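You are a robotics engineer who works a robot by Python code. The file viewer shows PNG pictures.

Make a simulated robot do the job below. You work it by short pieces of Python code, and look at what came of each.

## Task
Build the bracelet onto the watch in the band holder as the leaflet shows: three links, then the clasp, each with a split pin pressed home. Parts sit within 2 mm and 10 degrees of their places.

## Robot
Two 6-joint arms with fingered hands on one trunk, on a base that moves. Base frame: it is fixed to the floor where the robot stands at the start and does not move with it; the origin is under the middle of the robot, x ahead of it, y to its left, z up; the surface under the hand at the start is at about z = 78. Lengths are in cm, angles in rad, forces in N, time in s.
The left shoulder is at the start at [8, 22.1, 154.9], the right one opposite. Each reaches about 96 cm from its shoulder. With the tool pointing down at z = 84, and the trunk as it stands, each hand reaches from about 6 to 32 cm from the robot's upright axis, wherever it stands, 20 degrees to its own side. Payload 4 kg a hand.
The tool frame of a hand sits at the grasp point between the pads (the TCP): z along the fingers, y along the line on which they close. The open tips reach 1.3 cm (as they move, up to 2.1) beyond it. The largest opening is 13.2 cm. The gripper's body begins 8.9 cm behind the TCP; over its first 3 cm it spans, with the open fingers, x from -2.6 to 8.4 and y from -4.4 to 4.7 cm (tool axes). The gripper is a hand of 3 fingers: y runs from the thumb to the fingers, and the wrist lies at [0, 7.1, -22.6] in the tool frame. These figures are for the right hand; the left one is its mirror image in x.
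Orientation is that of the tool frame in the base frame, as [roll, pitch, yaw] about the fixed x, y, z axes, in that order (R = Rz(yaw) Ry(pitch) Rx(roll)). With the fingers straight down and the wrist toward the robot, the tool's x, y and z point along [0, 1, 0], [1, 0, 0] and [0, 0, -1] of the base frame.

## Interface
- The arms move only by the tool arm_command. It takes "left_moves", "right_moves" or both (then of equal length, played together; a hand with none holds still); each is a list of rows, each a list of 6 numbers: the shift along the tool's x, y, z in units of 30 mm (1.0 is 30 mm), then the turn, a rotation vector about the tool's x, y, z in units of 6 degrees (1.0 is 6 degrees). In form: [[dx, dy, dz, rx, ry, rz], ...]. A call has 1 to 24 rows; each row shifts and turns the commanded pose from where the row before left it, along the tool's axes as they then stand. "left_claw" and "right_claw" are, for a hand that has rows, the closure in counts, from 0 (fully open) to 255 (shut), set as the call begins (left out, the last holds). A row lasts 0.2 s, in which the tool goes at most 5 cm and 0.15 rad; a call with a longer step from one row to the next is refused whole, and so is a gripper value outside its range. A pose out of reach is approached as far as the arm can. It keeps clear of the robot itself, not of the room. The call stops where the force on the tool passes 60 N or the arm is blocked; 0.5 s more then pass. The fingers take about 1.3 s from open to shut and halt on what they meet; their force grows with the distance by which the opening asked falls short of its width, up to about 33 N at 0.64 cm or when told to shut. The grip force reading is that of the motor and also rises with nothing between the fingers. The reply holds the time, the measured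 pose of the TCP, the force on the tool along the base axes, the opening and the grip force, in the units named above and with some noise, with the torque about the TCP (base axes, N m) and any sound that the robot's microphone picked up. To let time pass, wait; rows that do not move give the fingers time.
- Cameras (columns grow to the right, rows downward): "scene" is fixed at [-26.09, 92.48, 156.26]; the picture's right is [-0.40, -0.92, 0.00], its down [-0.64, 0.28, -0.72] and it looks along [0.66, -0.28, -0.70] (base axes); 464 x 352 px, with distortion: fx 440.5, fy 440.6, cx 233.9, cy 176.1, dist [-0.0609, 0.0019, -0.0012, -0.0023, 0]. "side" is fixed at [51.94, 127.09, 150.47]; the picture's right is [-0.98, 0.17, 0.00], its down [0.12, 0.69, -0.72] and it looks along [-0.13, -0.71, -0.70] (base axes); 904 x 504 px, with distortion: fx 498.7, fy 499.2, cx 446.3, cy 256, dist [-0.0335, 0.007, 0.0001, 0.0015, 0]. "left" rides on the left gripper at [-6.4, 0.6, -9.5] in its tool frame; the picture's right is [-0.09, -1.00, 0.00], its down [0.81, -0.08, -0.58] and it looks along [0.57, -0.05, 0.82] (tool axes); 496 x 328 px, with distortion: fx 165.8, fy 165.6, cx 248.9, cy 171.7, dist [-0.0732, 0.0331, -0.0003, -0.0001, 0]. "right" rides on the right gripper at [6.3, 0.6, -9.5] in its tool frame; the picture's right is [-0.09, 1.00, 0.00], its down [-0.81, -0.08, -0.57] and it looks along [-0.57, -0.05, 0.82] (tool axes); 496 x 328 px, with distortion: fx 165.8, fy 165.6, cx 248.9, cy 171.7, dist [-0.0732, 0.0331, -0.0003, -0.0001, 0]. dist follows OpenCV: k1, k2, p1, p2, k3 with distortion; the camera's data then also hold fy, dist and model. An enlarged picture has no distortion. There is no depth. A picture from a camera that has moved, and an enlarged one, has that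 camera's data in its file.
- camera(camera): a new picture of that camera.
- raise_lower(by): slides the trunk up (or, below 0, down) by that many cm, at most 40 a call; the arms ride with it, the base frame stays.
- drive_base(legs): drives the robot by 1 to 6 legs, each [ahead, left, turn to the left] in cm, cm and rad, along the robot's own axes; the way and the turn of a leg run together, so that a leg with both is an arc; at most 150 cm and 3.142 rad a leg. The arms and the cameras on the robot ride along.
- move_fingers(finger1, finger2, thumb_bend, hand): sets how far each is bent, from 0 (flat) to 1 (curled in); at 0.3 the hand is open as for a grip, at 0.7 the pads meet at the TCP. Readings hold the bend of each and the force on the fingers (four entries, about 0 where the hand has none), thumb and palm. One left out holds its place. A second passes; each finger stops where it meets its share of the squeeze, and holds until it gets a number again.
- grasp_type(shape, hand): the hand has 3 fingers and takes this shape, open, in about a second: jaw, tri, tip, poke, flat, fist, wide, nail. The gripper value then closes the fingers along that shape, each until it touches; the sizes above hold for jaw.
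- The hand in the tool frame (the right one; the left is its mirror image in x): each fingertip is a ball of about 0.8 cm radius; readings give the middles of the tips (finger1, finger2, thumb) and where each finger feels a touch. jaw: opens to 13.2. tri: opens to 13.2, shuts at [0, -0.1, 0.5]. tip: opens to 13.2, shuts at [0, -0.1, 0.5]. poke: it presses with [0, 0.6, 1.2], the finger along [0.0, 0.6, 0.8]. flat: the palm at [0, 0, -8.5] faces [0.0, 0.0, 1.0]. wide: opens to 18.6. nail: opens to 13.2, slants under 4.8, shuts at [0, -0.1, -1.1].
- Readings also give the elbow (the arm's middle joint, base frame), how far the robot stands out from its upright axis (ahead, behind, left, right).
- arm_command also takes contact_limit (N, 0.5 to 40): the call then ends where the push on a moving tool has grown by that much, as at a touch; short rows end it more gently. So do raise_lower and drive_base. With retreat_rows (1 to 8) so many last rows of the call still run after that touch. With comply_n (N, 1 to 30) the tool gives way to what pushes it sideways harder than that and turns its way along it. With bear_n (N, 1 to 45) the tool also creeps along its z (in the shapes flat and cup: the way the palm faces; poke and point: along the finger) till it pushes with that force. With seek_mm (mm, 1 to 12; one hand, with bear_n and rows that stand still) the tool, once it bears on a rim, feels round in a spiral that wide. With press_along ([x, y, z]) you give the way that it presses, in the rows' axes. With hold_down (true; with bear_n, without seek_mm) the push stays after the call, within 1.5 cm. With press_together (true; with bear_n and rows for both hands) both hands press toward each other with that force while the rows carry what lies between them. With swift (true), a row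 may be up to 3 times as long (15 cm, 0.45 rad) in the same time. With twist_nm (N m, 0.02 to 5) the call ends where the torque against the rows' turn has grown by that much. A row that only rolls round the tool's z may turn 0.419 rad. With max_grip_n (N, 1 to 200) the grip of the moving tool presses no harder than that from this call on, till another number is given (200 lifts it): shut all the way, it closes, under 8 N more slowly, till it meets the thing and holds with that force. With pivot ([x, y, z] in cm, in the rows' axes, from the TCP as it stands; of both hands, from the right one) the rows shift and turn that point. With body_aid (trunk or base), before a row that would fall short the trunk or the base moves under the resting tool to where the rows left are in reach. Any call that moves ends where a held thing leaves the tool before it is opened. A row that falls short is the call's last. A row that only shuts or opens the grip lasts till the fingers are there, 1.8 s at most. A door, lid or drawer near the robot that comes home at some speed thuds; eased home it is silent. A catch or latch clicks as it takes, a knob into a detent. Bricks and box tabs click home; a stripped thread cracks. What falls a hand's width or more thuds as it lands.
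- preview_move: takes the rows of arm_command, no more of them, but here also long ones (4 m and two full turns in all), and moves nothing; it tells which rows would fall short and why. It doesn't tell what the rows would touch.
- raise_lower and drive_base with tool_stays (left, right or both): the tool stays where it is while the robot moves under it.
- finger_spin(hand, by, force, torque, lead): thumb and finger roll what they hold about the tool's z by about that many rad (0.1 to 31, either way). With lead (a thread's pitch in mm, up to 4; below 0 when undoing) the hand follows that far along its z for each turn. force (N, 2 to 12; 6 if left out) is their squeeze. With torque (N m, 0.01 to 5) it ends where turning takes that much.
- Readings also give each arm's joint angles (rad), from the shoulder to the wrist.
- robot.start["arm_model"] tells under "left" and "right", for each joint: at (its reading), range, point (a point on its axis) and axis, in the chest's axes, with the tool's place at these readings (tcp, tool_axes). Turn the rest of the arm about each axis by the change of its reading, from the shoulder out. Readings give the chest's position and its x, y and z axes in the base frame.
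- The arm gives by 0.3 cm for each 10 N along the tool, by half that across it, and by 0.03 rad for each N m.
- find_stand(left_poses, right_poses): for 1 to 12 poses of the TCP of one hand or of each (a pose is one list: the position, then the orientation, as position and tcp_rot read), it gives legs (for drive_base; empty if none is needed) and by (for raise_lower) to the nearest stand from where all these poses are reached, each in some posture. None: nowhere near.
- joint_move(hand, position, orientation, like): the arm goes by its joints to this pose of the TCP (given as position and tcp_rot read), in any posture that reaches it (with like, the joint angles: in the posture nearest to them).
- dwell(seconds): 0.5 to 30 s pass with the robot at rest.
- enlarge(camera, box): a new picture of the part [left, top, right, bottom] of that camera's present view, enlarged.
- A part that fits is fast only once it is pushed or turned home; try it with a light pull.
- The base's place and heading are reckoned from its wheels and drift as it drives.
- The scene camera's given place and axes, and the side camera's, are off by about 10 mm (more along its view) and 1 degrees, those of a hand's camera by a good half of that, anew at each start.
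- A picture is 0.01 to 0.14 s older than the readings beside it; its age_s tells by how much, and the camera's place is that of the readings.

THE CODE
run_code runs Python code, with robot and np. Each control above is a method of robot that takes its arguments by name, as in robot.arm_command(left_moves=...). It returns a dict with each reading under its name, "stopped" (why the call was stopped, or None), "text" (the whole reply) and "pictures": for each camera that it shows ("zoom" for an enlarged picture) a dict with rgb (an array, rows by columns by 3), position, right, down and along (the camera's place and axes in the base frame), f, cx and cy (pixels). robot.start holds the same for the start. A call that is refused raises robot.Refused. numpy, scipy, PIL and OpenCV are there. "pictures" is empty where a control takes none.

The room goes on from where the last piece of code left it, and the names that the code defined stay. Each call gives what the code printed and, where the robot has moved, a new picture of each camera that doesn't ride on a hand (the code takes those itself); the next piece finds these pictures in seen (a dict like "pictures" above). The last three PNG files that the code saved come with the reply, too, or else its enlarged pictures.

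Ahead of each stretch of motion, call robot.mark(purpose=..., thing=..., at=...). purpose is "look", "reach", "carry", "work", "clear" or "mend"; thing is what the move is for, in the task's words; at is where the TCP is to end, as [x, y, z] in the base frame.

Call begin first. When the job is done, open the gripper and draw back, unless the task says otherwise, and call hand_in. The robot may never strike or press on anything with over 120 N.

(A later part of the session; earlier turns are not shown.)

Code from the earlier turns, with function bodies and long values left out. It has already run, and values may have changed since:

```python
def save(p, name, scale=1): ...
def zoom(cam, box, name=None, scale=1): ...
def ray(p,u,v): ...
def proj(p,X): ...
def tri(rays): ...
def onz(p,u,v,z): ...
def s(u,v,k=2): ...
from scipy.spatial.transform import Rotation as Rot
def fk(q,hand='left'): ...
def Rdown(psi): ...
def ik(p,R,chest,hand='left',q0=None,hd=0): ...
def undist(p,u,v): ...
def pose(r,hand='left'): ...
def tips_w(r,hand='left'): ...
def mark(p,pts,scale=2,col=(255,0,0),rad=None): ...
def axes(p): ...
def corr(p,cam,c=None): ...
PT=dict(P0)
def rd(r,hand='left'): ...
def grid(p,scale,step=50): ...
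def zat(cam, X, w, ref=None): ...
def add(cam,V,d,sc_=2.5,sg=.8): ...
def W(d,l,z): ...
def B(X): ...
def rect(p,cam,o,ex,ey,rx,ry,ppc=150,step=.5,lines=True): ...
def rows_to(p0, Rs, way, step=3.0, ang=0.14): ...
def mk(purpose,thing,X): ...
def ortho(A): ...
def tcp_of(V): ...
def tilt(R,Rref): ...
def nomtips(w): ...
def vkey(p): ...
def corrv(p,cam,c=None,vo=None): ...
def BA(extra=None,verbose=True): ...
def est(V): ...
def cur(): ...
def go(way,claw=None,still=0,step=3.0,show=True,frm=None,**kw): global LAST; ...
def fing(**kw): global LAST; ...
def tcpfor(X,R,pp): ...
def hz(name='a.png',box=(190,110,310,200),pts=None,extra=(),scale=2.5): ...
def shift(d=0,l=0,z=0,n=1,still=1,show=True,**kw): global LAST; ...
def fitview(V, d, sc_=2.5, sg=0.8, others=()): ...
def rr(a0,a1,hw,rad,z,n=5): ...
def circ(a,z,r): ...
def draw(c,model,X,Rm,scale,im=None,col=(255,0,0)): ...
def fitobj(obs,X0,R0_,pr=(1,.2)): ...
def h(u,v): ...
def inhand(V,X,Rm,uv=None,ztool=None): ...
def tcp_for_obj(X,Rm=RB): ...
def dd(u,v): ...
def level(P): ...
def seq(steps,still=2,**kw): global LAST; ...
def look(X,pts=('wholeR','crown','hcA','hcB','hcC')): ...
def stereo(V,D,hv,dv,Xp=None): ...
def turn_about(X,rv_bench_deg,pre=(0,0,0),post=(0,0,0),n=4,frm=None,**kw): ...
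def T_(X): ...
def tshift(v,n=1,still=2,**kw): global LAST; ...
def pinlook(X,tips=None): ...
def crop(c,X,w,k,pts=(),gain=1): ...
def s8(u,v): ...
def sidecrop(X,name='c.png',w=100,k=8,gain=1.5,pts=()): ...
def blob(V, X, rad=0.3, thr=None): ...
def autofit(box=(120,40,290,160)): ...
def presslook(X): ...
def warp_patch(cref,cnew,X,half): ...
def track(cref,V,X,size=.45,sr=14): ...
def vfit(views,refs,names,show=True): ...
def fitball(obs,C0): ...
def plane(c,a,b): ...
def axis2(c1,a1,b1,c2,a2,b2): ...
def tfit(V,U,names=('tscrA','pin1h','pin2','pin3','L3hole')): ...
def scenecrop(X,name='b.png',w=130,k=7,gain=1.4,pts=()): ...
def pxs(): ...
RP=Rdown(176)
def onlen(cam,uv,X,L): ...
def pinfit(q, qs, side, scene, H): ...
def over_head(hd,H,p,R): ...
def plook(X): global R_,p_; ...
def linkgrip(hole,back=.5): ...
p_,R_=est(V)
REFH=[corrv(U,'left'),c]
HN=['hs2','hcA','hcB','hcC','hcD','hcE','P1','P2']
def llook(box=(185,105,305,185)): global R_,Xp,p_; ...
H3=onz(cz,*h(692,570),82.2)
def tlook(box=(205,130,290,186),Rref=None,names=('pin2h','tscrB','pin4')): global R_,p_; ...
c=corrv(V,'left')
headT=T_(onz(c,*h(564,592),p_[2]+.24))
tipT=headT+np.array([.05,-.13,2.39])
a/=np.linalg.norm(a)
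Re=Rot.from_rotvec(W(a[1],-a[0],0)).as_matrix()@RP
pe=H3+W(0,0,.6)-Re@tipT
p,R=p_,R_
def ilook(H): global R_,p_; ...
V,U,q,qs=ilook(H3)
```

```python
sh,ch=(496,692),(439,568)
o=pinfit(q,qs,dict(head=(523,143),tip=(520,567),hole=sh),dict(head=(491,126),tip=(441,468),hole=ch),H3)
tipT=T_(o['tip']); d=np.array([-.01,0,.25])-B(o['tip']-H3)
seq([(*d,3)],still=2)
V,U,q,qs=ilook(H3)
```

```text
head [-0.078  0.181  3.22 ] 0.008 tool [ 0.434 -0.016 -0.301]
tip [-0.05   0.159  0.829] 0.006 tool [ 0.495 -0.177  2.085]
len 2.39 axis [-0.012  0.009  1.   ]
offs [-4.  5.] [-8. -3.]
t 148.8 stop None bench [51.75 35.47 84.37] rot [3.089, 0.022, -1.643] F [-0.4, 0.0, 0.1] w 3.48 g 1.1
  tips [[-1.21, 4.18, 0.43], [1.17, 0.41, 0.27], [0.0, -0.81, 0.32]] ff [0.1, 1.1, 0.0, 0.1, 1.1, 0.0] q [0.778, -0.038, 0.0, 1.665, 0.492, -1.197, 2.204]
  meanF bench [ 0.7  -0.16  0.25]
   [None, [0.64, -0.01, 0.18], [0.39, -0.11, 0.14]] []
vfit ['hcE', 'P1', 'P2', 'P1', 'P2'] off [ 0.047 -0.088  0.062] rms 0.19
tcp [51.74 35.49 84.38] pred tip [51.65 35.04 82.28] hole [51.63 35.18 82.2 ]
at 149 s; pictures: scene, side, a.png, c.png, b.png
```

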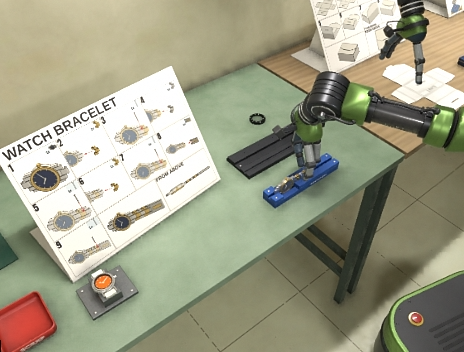

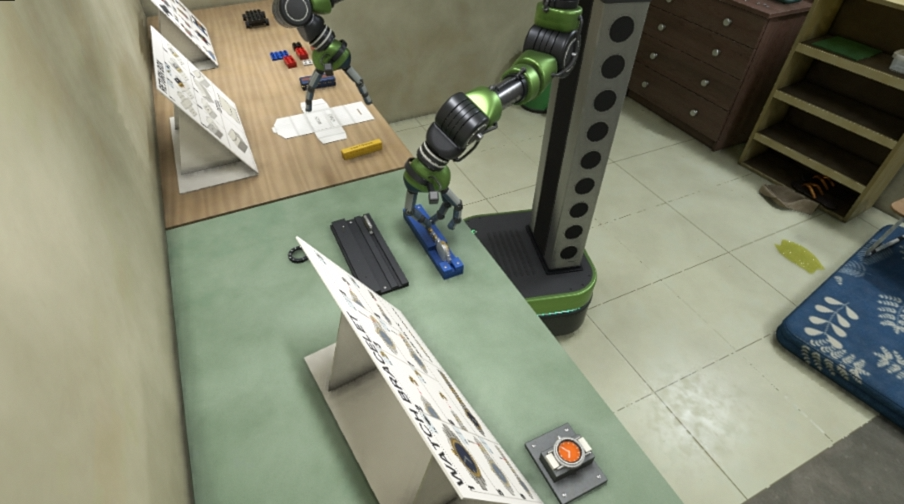

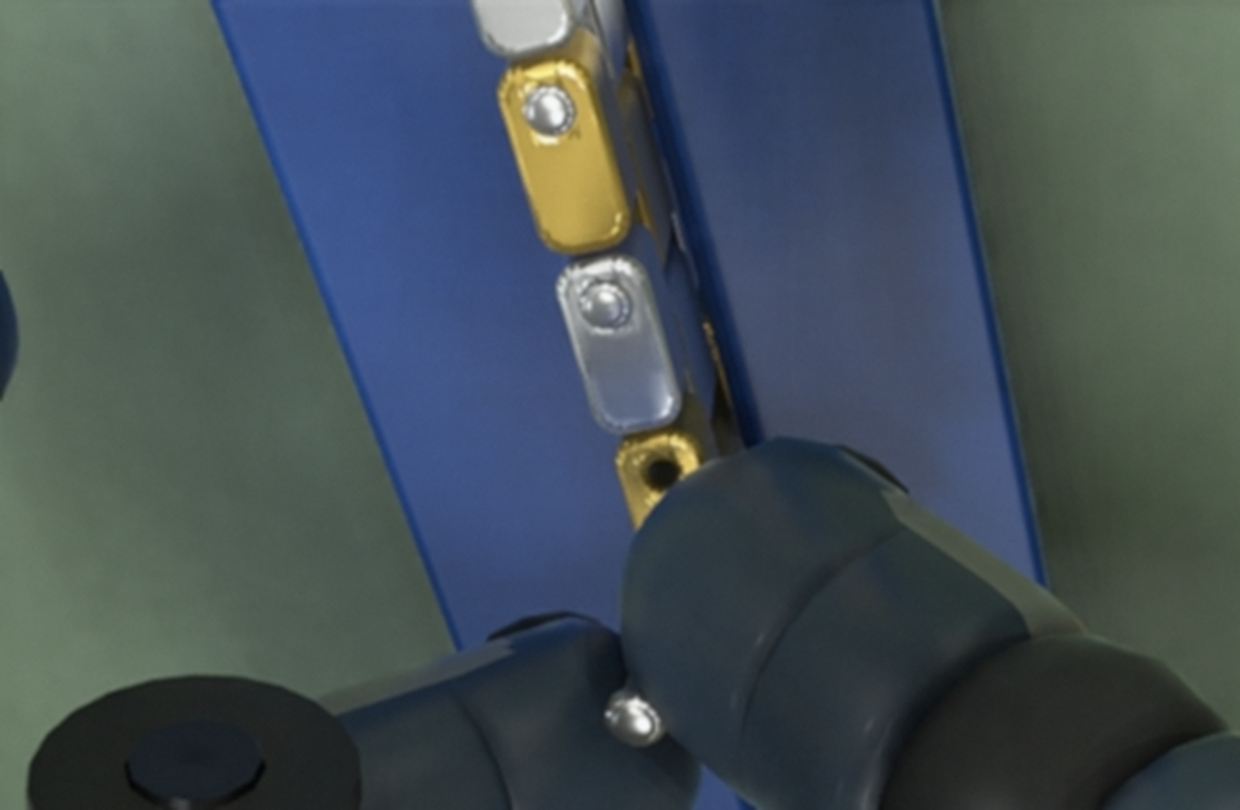

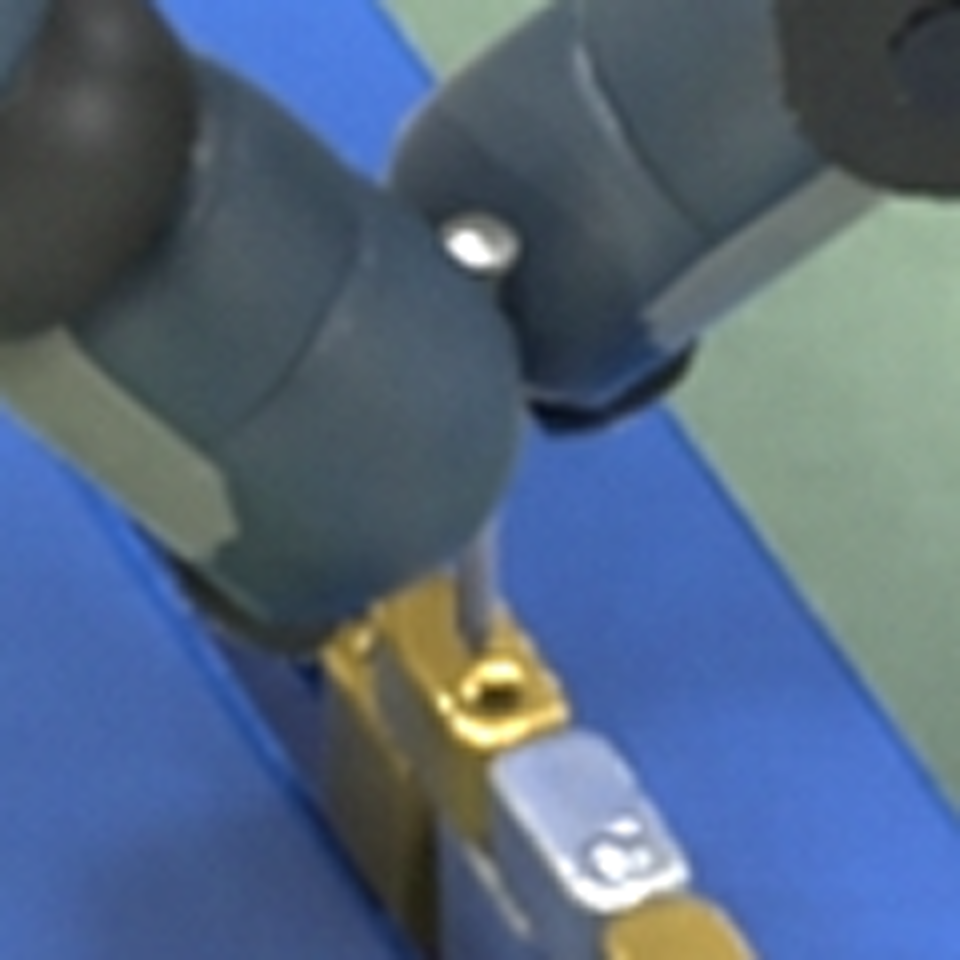

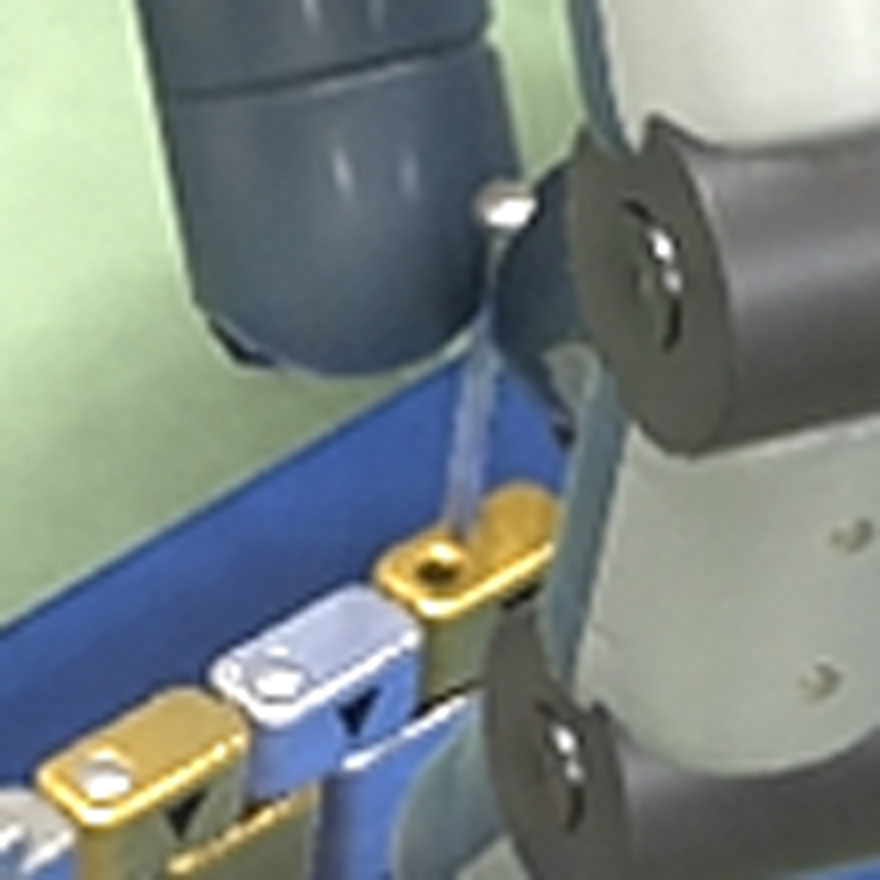

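```python
o=pinfit(q,qs,dict(head=(480,242),tip=(477,660),hole=sh),dict(head=(506,205),tip=(458,543),hole=ch),H3)
d=-B(o['tip']-H3); d[2]=.02; d[0]-=.01; d[1]*=.9
seq([(*d,3)],still=2)
V,U,q,qs=ilook(H3)
```

```text
head [-0.003 -0.116  2.467] 0.001 tool [ 0.428 -0.014 -0.297]
tip [ 0.023 -0.15   0.074] 0.002 tool [ 0.5   -0.179  2.089]
len 2.39 axis [-0.011  0.014  1.   ]
offs [-4.  5.] [-8. -3.]
t 149.8 stop None bench [51.79 35.66 84.25] rot [3.089, 0.022, -1.643] F [0.7, 0.0, 0.0] w 3.48 g 1.3
  tips [[-1.21, 4.18, 0.43], [1.17, 0.41, 0.27], [0.0, -0.81, 0.32]] ff [0.0, 1.0, 0.0, 0.0, 1.2, 0.0] q [0.78, -0.037, 0.0, 1.663, 0.494, -1.199, 2.201]
  meanF bench [-0.07  0.12  0.12]
   [None, [0.54, 0.04, 0.24], [0.44, -0.11, 0.19]] []
vfit ['hcE', 'P1', 'P2', 'P1', 'P2'] off [ 0.111 -0.063  0.06 ] rms 0.19
tcp [51.75 35.63 84.4 ] pred tip [51.66 35.18 82.3 ] hole [51.63 35.18 82.2 ]
at 150 s; pictures: scene, side, a.png, c.png, b.png
```

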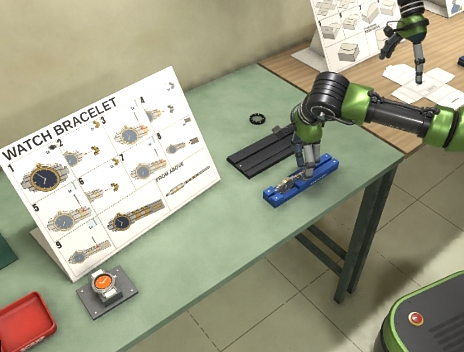

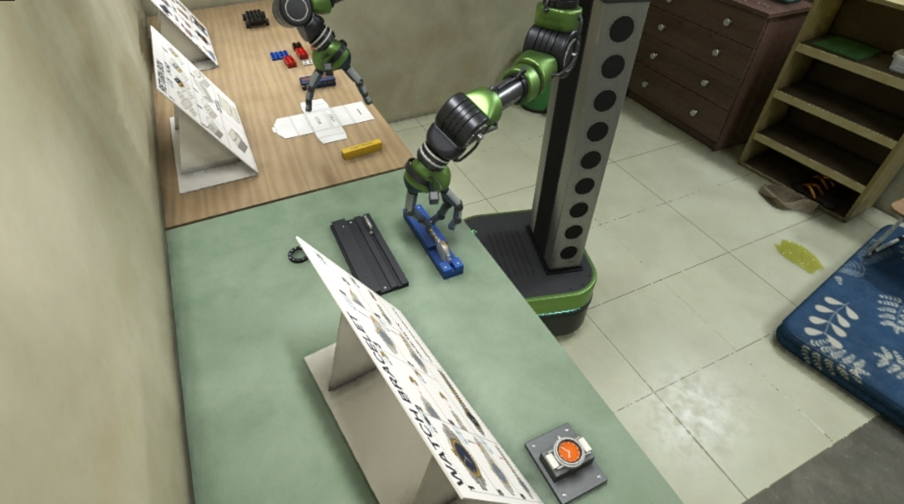

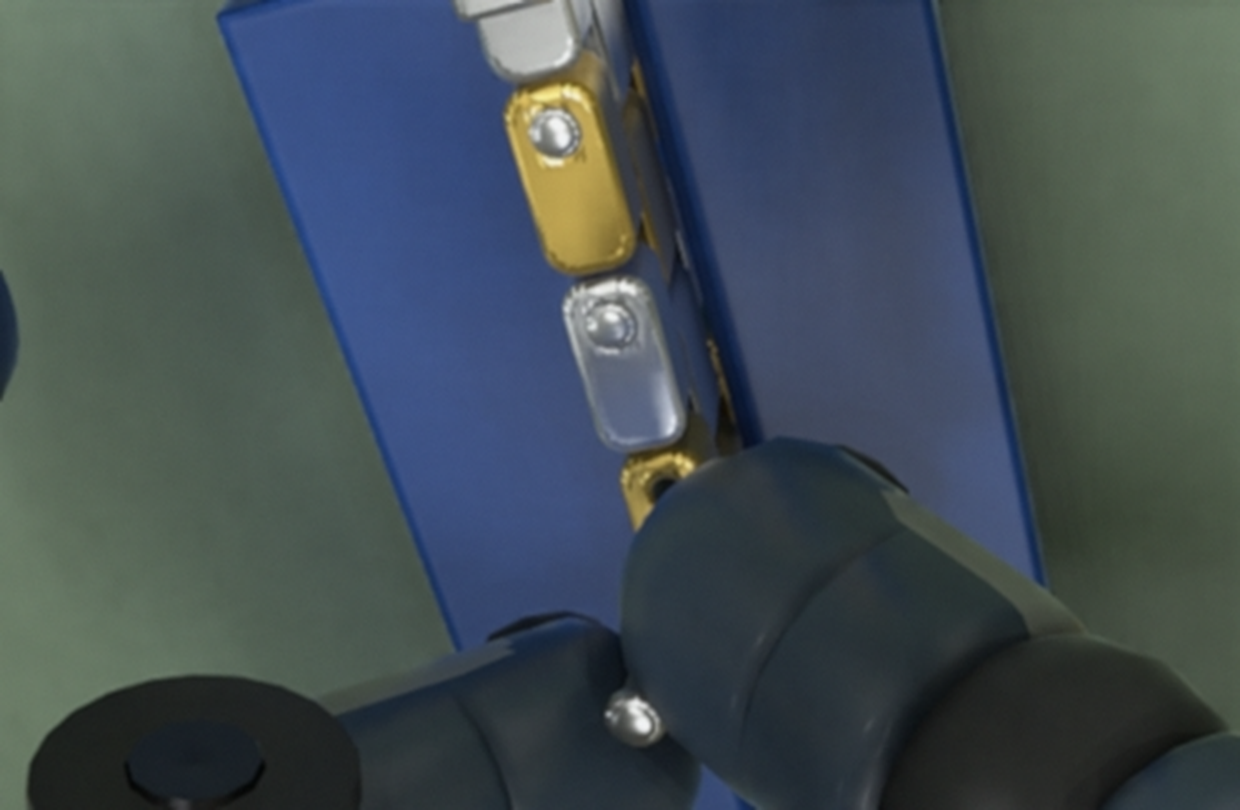

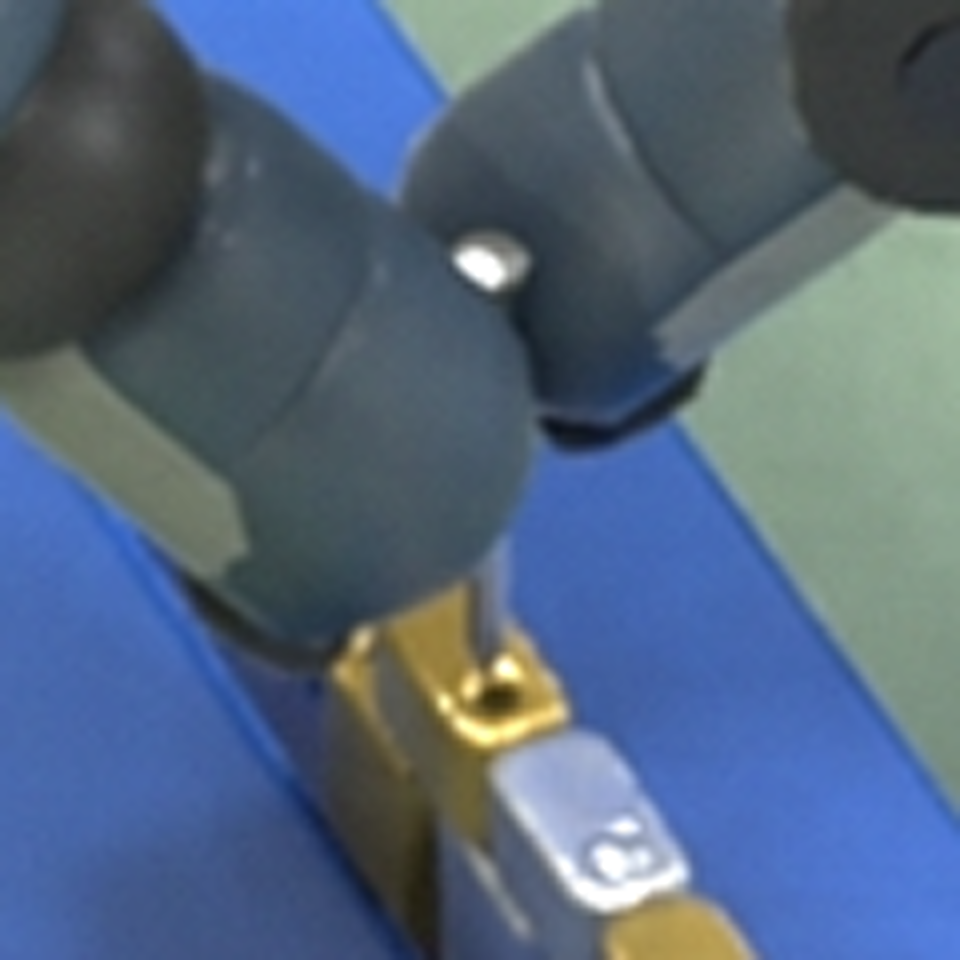

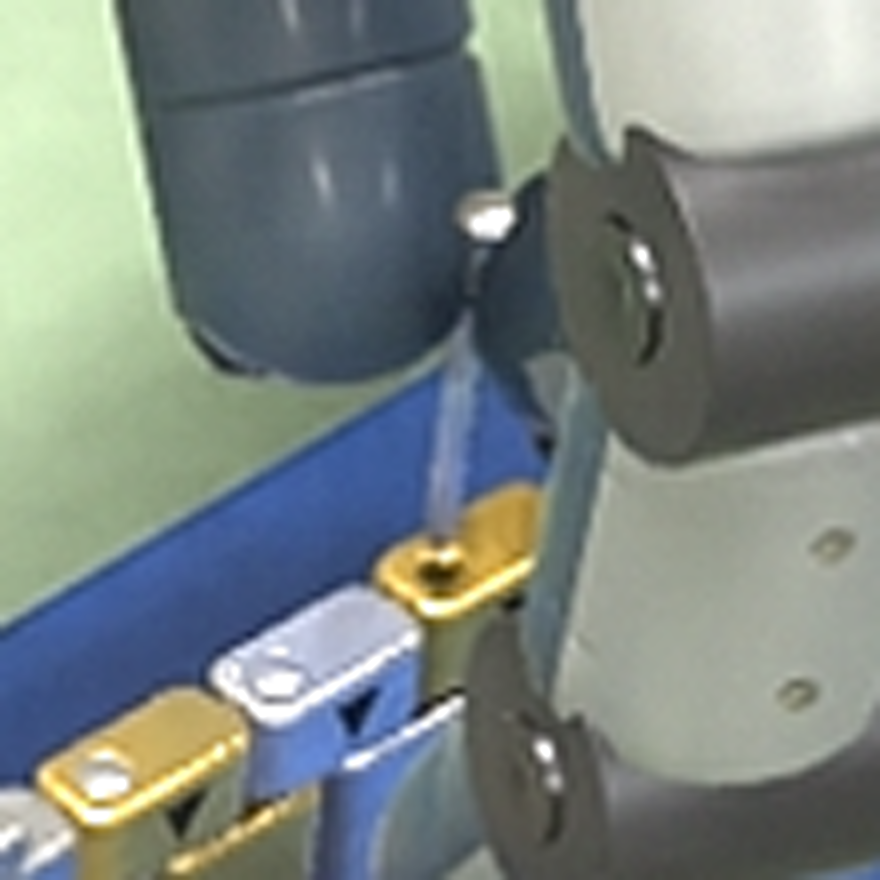

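```python
o=pinfit(q,qs,dict(head=(491,260),tip=(488,679),hole=sh),dict(head=(487,214),tip=(439,553),hole=ch),H3)
seq([(-.03,.005,-.06,1),(-.01,0,-.34,4)],still=2)
V,U,q,qs=ilook(H3)
```

```text
head [0.005 0.014 2.47 ] 0.004 tool [ 0.44  -0.017 -0.281]
tip [ 0.03  -0.019  0.072] 0.001 tool [ 0.51  -0.18   2.111]
len 2.4 axis [-0.01   0.014  1.   ]
offs [-4.  5.] [-8. -3.]
t 151.3 stop None bench [51.71 35.7  84.  ] rot [3.089, 0.022, -1.643] F [0.0, -0.1, 0.2] w 3.48 g 1.1
  tips [[-1.21, 4.18, 0.43], [1.17, 0.41, 0.27], [0.0, -0.81, 0.32]] ff [0.1, 1.1, 0.1, 0.0, 1.2, 0.0] q [0.784, -0.035, 0.0, 1.651, 0.497, -1.189, 2.192]
  meanF bench [ 0.09 -0.19 -0.13]
   [None, [0.59, 0.02, 0.19], [0.4, -0.09, 0.16]] []
vfit ['hcE', 'P1', 'P1', 'P2'] off [0.059 0.01  0.031] rms 0.27
tcp [51.71 35.71 83.98] pred tip [51.62 35.26 81.87] hole [51.63 35.18 82.2 ]
at 151 s; pictures: scene, side, a.png, c.png, b.png
```

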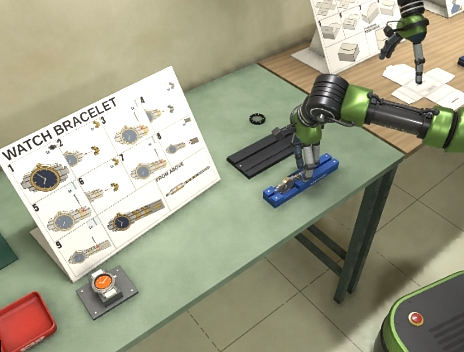

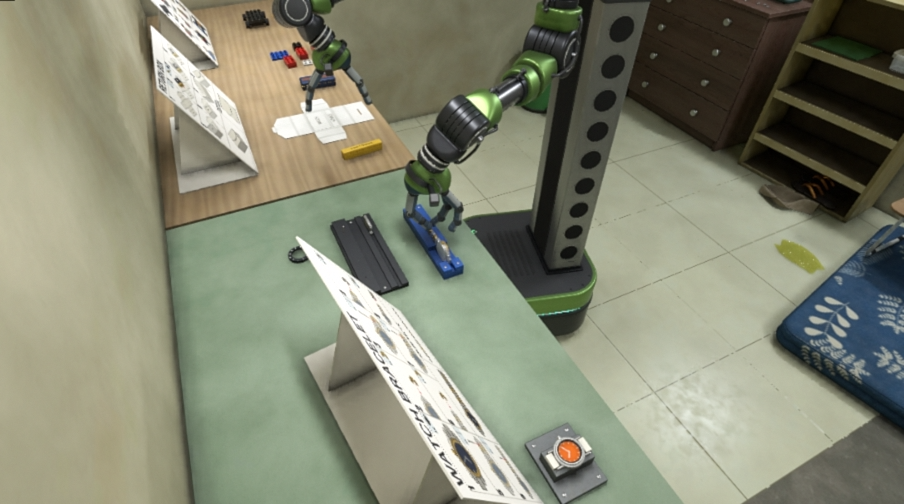

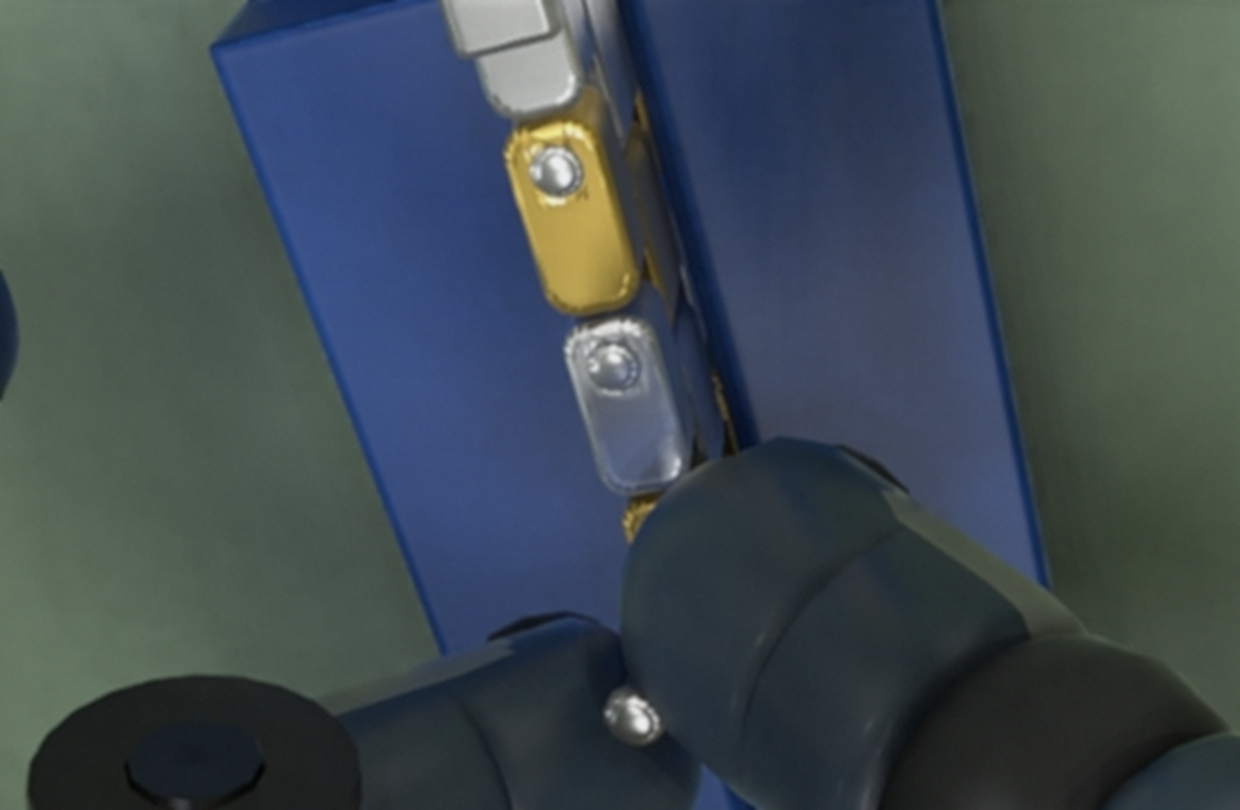

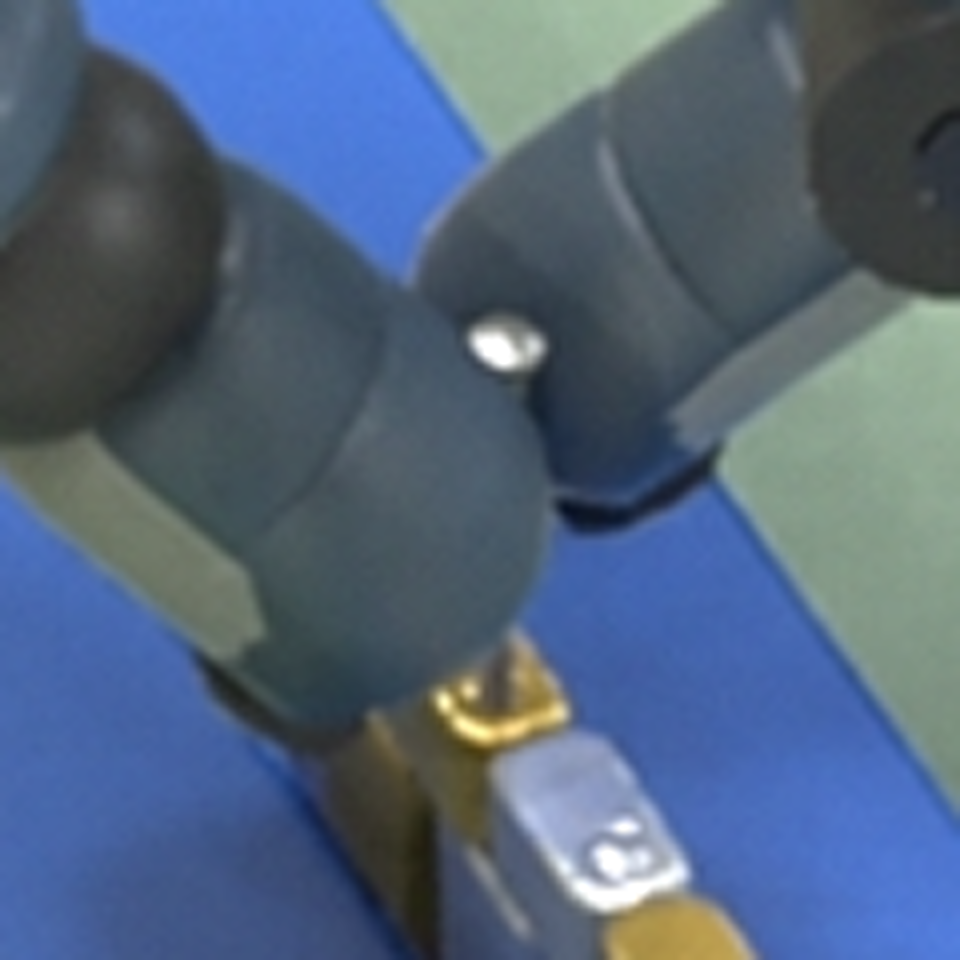

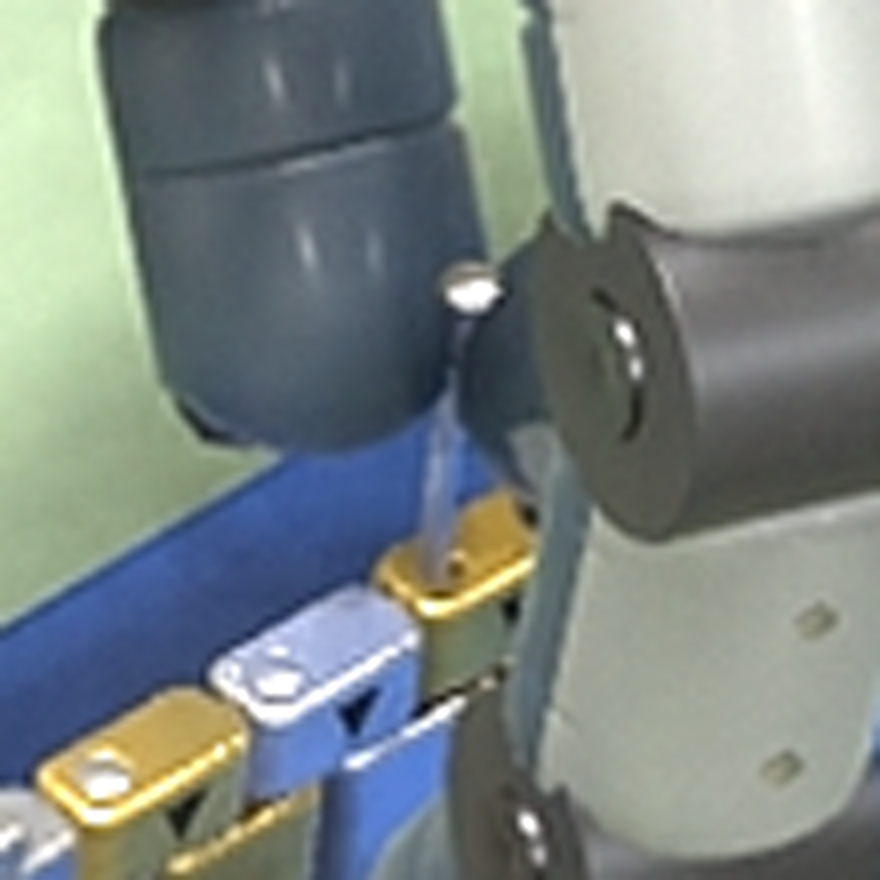

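```python
o=pinfit(q,qs,dict(head=(507,342),hole=sh),dict(head=(471,286),hole=ch),H3)
seq([(0.01,-.04,-.04,1),(0,-.01,-.2,4)],still=2)
V,U,q,qs=ilook(H3)
```

```text
head [-0.031  0.099  2.056] 0.001 tool [ 0.432 -0.016 -0.291]
offs [-4.  5.] [-8. -3.]
t 152.8 stop None bench [51.61 35.7  83.76] rot [3.089, 0.022, -1.643] F [-0.3, 0.3, -0.3] w 3.48 g 1.3
  tips [[-1.21, 4.18, 0.43], [1.17, 0.41, 0.27], [0.0, -0.81, 0.32]] ff [0.0, 1.1, 0.0, 0.1, 1.2, 0.0] q [0.782, -0.037, 0.0, 1.646, 0.497, -1.183, 2.19]
  meanF bench [-0.18  0.41 -0.45]
   [None, [0.6, 0.03, 0.23], [0.44, -0.13, 0.22]] []
vfit ['hcE', 'P1', 'P1'] off [ 0.1   -0.108  0.065] rms 0.2
tcp [51.68 35.64 83.74] pred tip [51.59 35.19 81.63] hole [51.63 35.18 82.2 ]
at 153 s; pictures: scene, side, a.png, c.png, b.png
```

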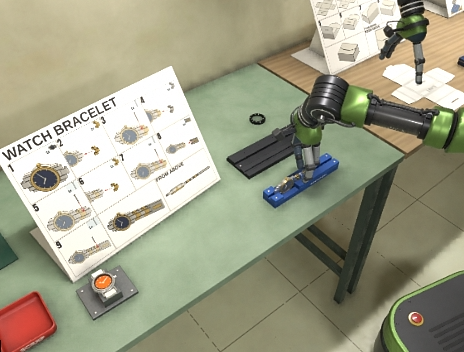

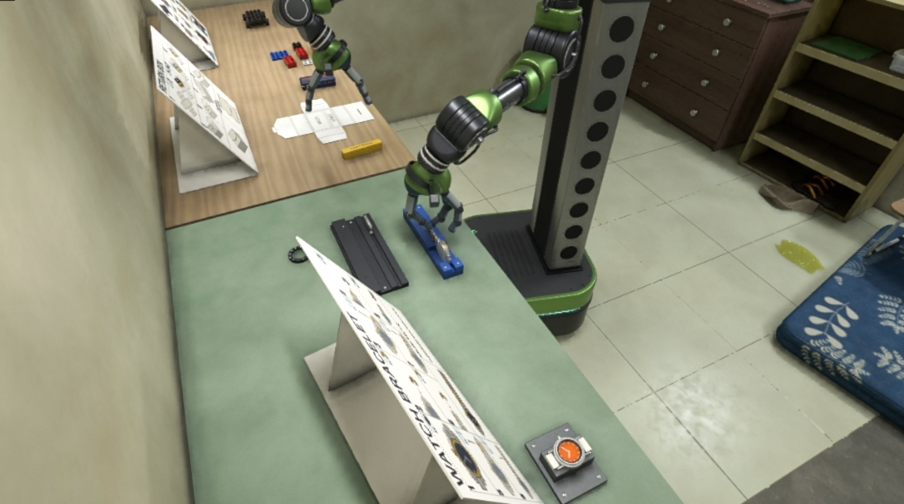

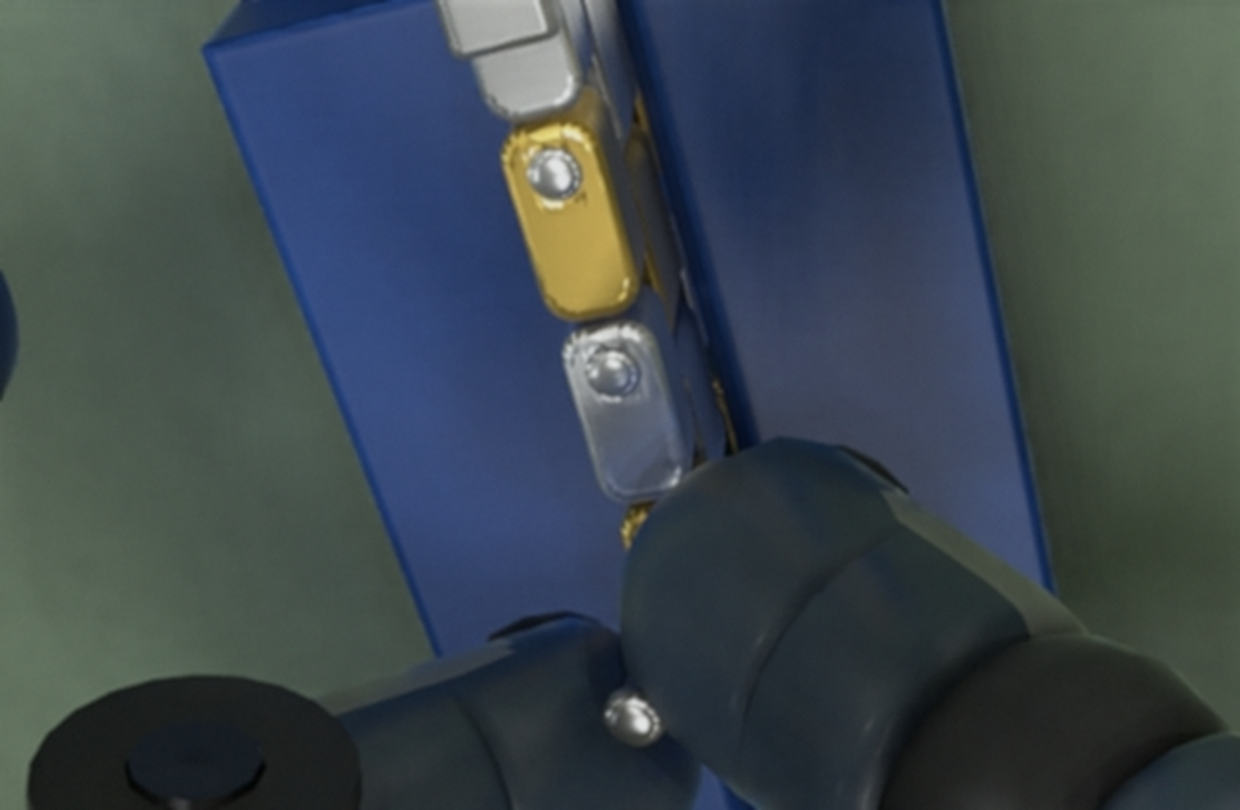

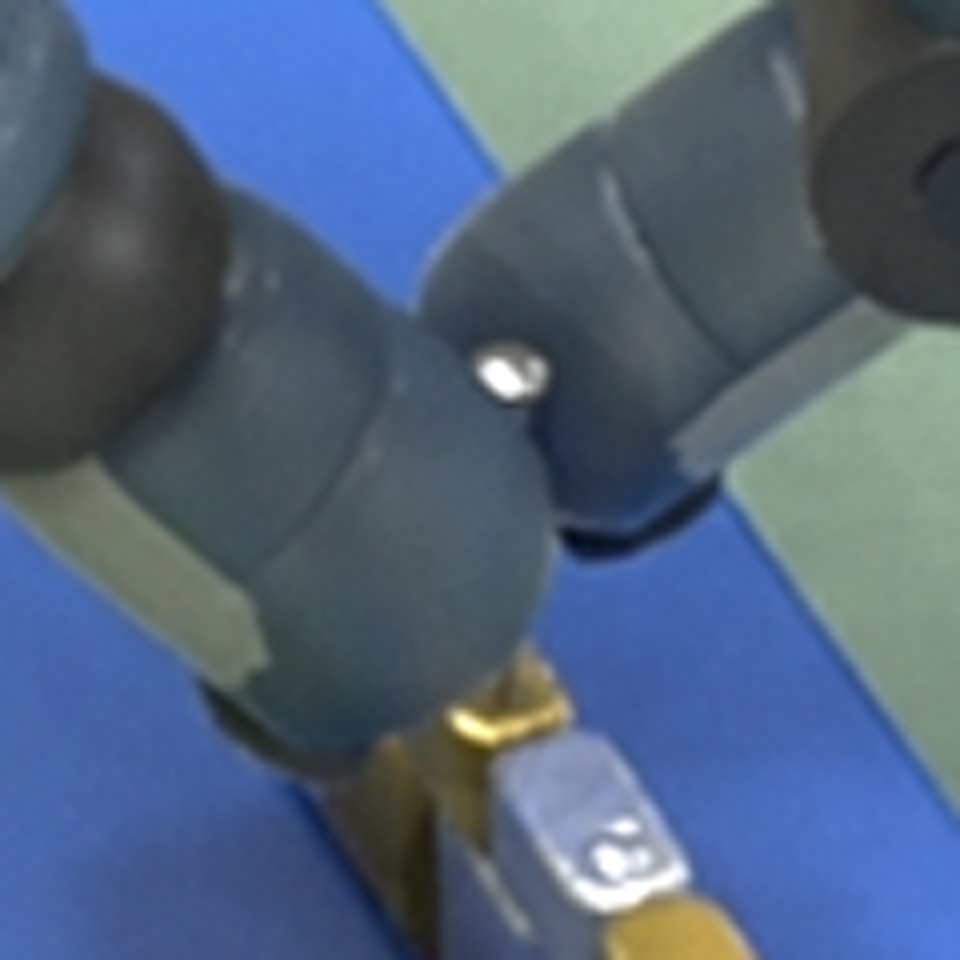

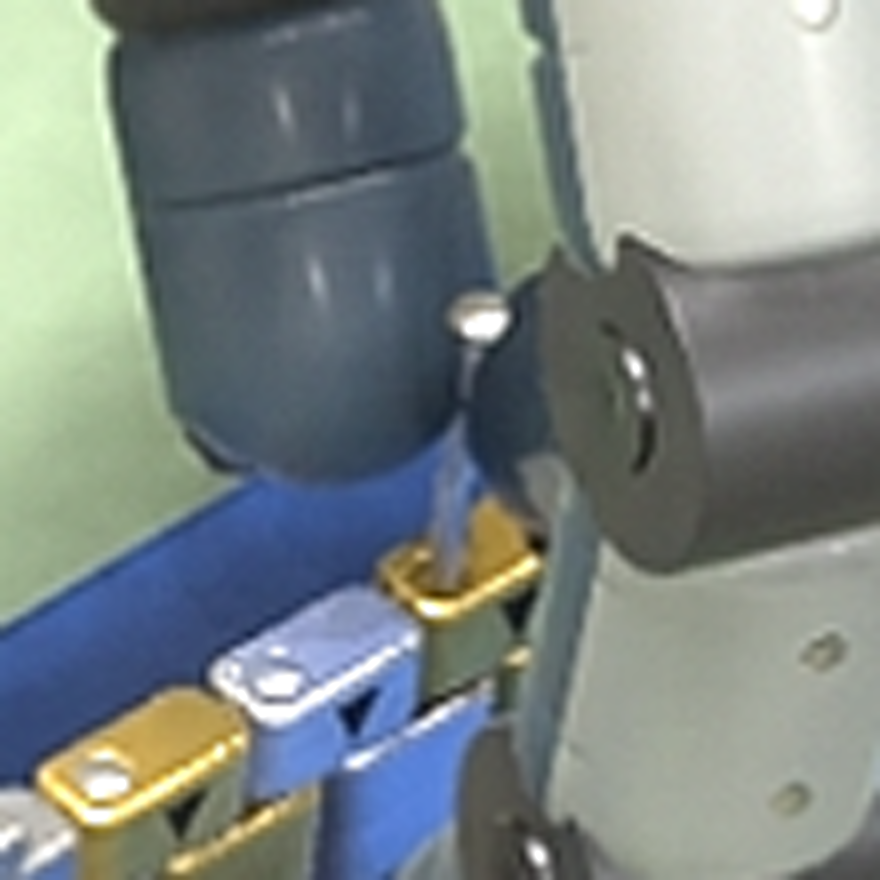

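```python
mk('clear','pin 3',p_+W(0,0,2))
fing(finger2=.686,thumb_bend=.672)
V,U,q,qs=ilook(H3)
```

```text
t 154.0 stop None bench [51.61 35.7  83.77] rot [3.089, 0.022, -1.643] F [-0.2, 0.6, 0.2] w 4.15 g 0.1
  tips [[-1.21, 4.18, 0.43], [1.22, 1.06, 0.61], [0.04, -1.5, 0.41]] ff [0.0, 0.0, 0.0, 0.0, 0.0, 0.0] q [0.782, -0.037, 0.0, 1.646, 0.497, -1.183, 2.19]
  bend [0.5, 0.68, 0.66] []
vfit ['hcE', 'P1', 'P2', 'P1', 'P2'] off [ 0.104 -0.108  0.064] rms 0.16
tcp [51.68 35.64 83.74] pred tip [51.58 35.2  81.64] hole [51.63 35.18 82.2 ]
at 154 s; pictures: scene, side, a.png, c.png, b.png
```

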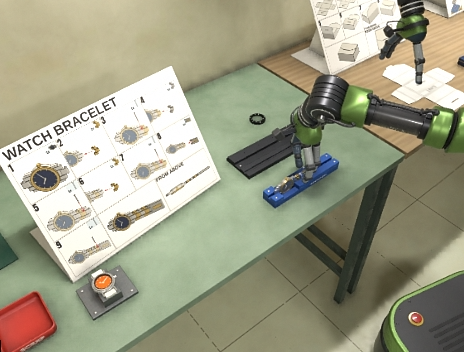

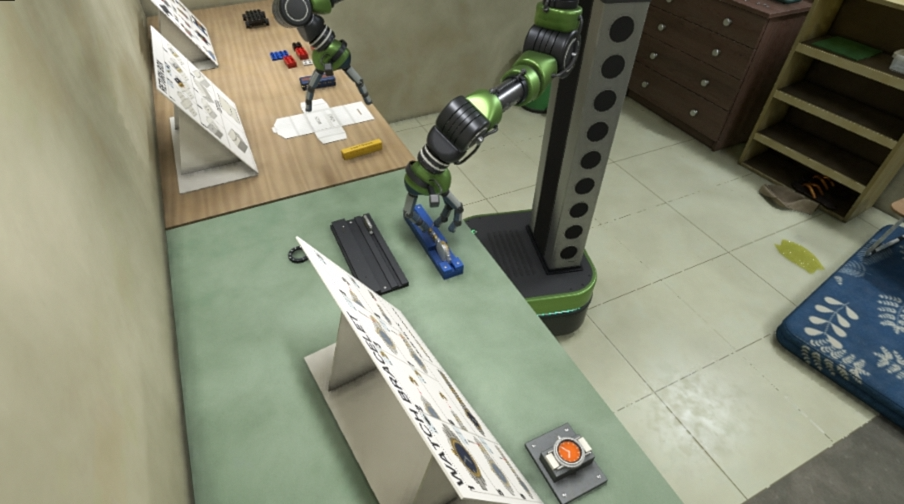

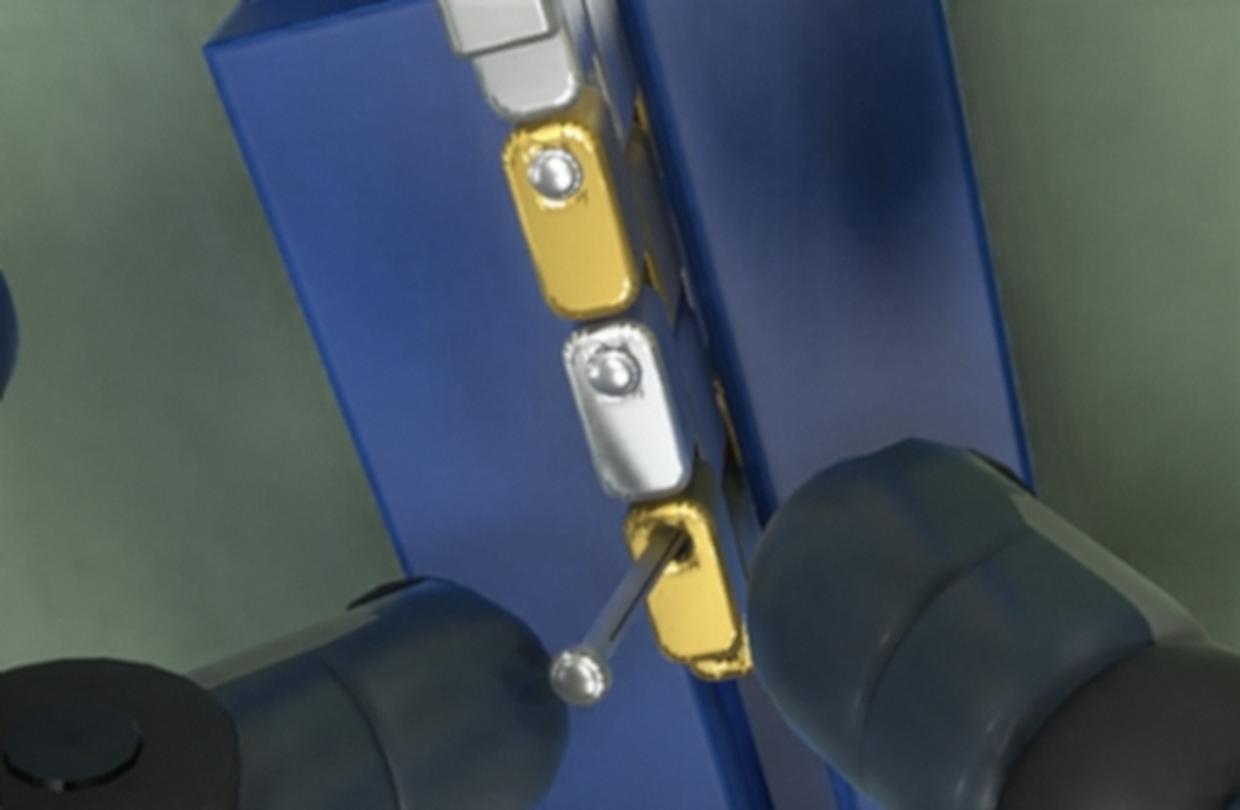

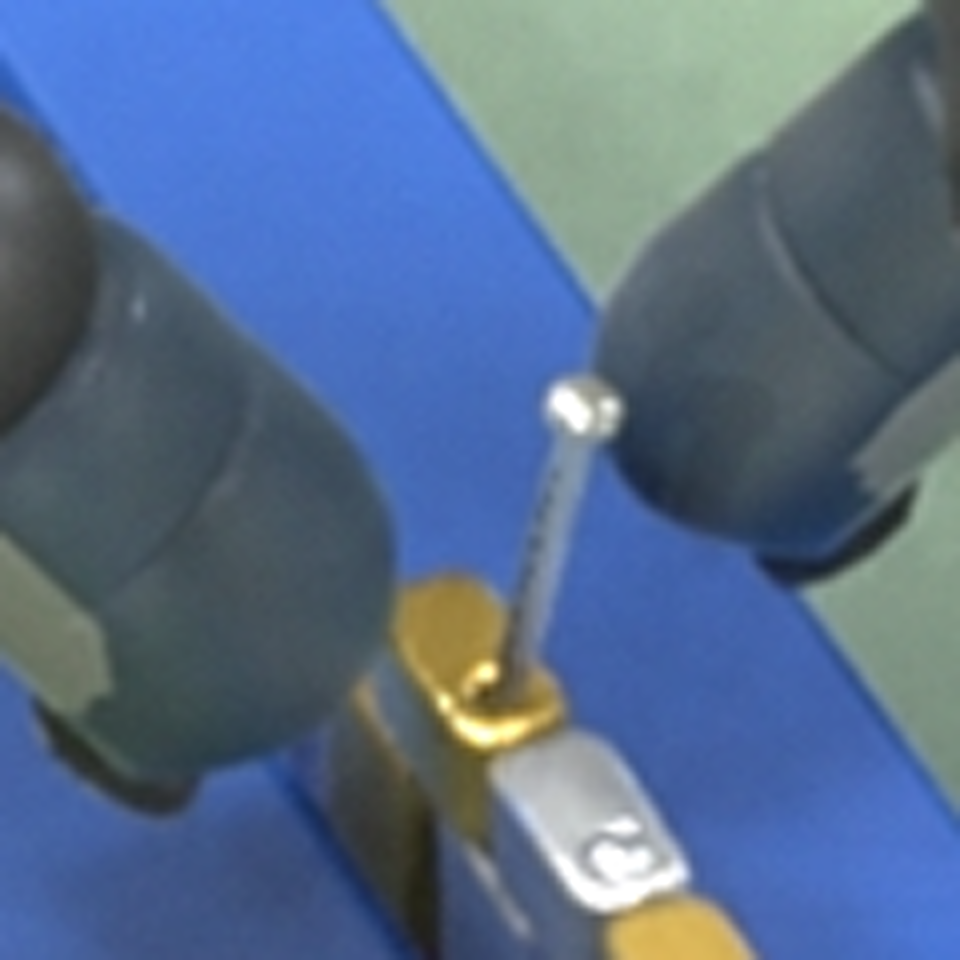

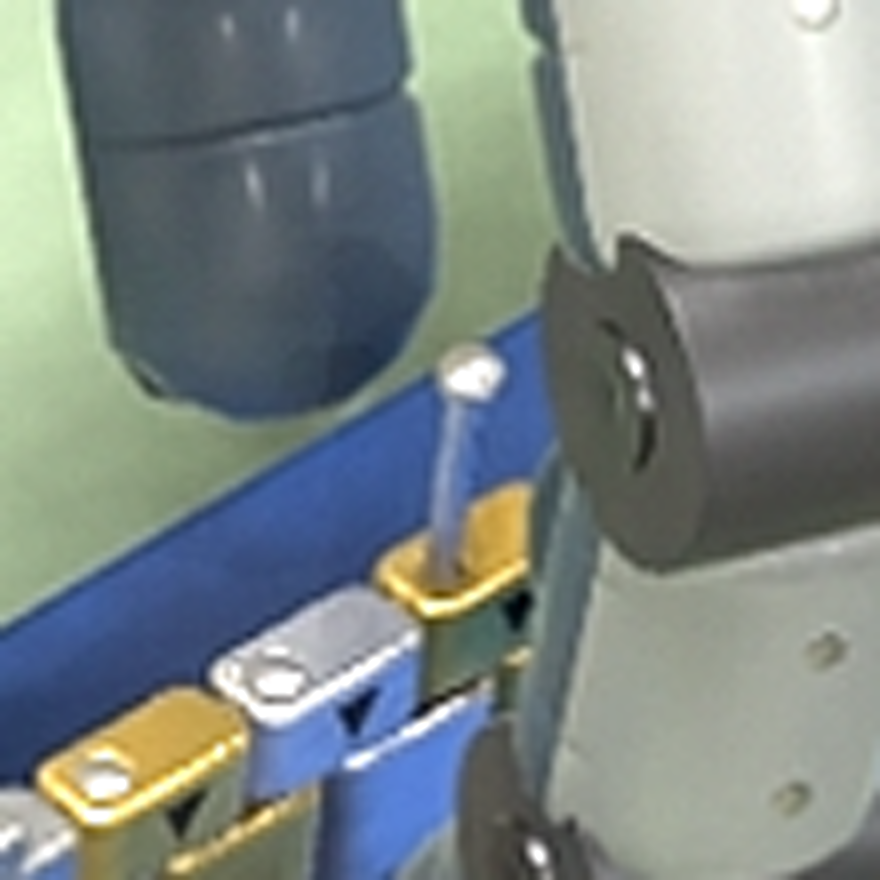

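```python
o=pinfit(q,qs,dict(head=(584,407),tip=(508,693),hole=sh),dict(head=(471,372),tip=(443,570),hole=ch),H3)
c=corrv(V,'left'); print(B(onz(c,*h(580,676),o['head'][2])-H3).round(2), B(onz(c,*h(676,541),82.2)).round(2))
```

```text
head [-0.292  0.321  1.772] 0.003 tool [ 0.238  0.29  -0.218]
tip [-0.041  0.023  0.013] 0.014 tool [ 0.472 -0.143  1.515]
len 1.8 axis [-0.139  0.165  0.976]
offs [-4.  5.] [-8. -3.]
[-0.27  0.31  1.77] [51.68 35.21 82.2 ]
at 154 s; pictures: none, as the robot has not moved
```

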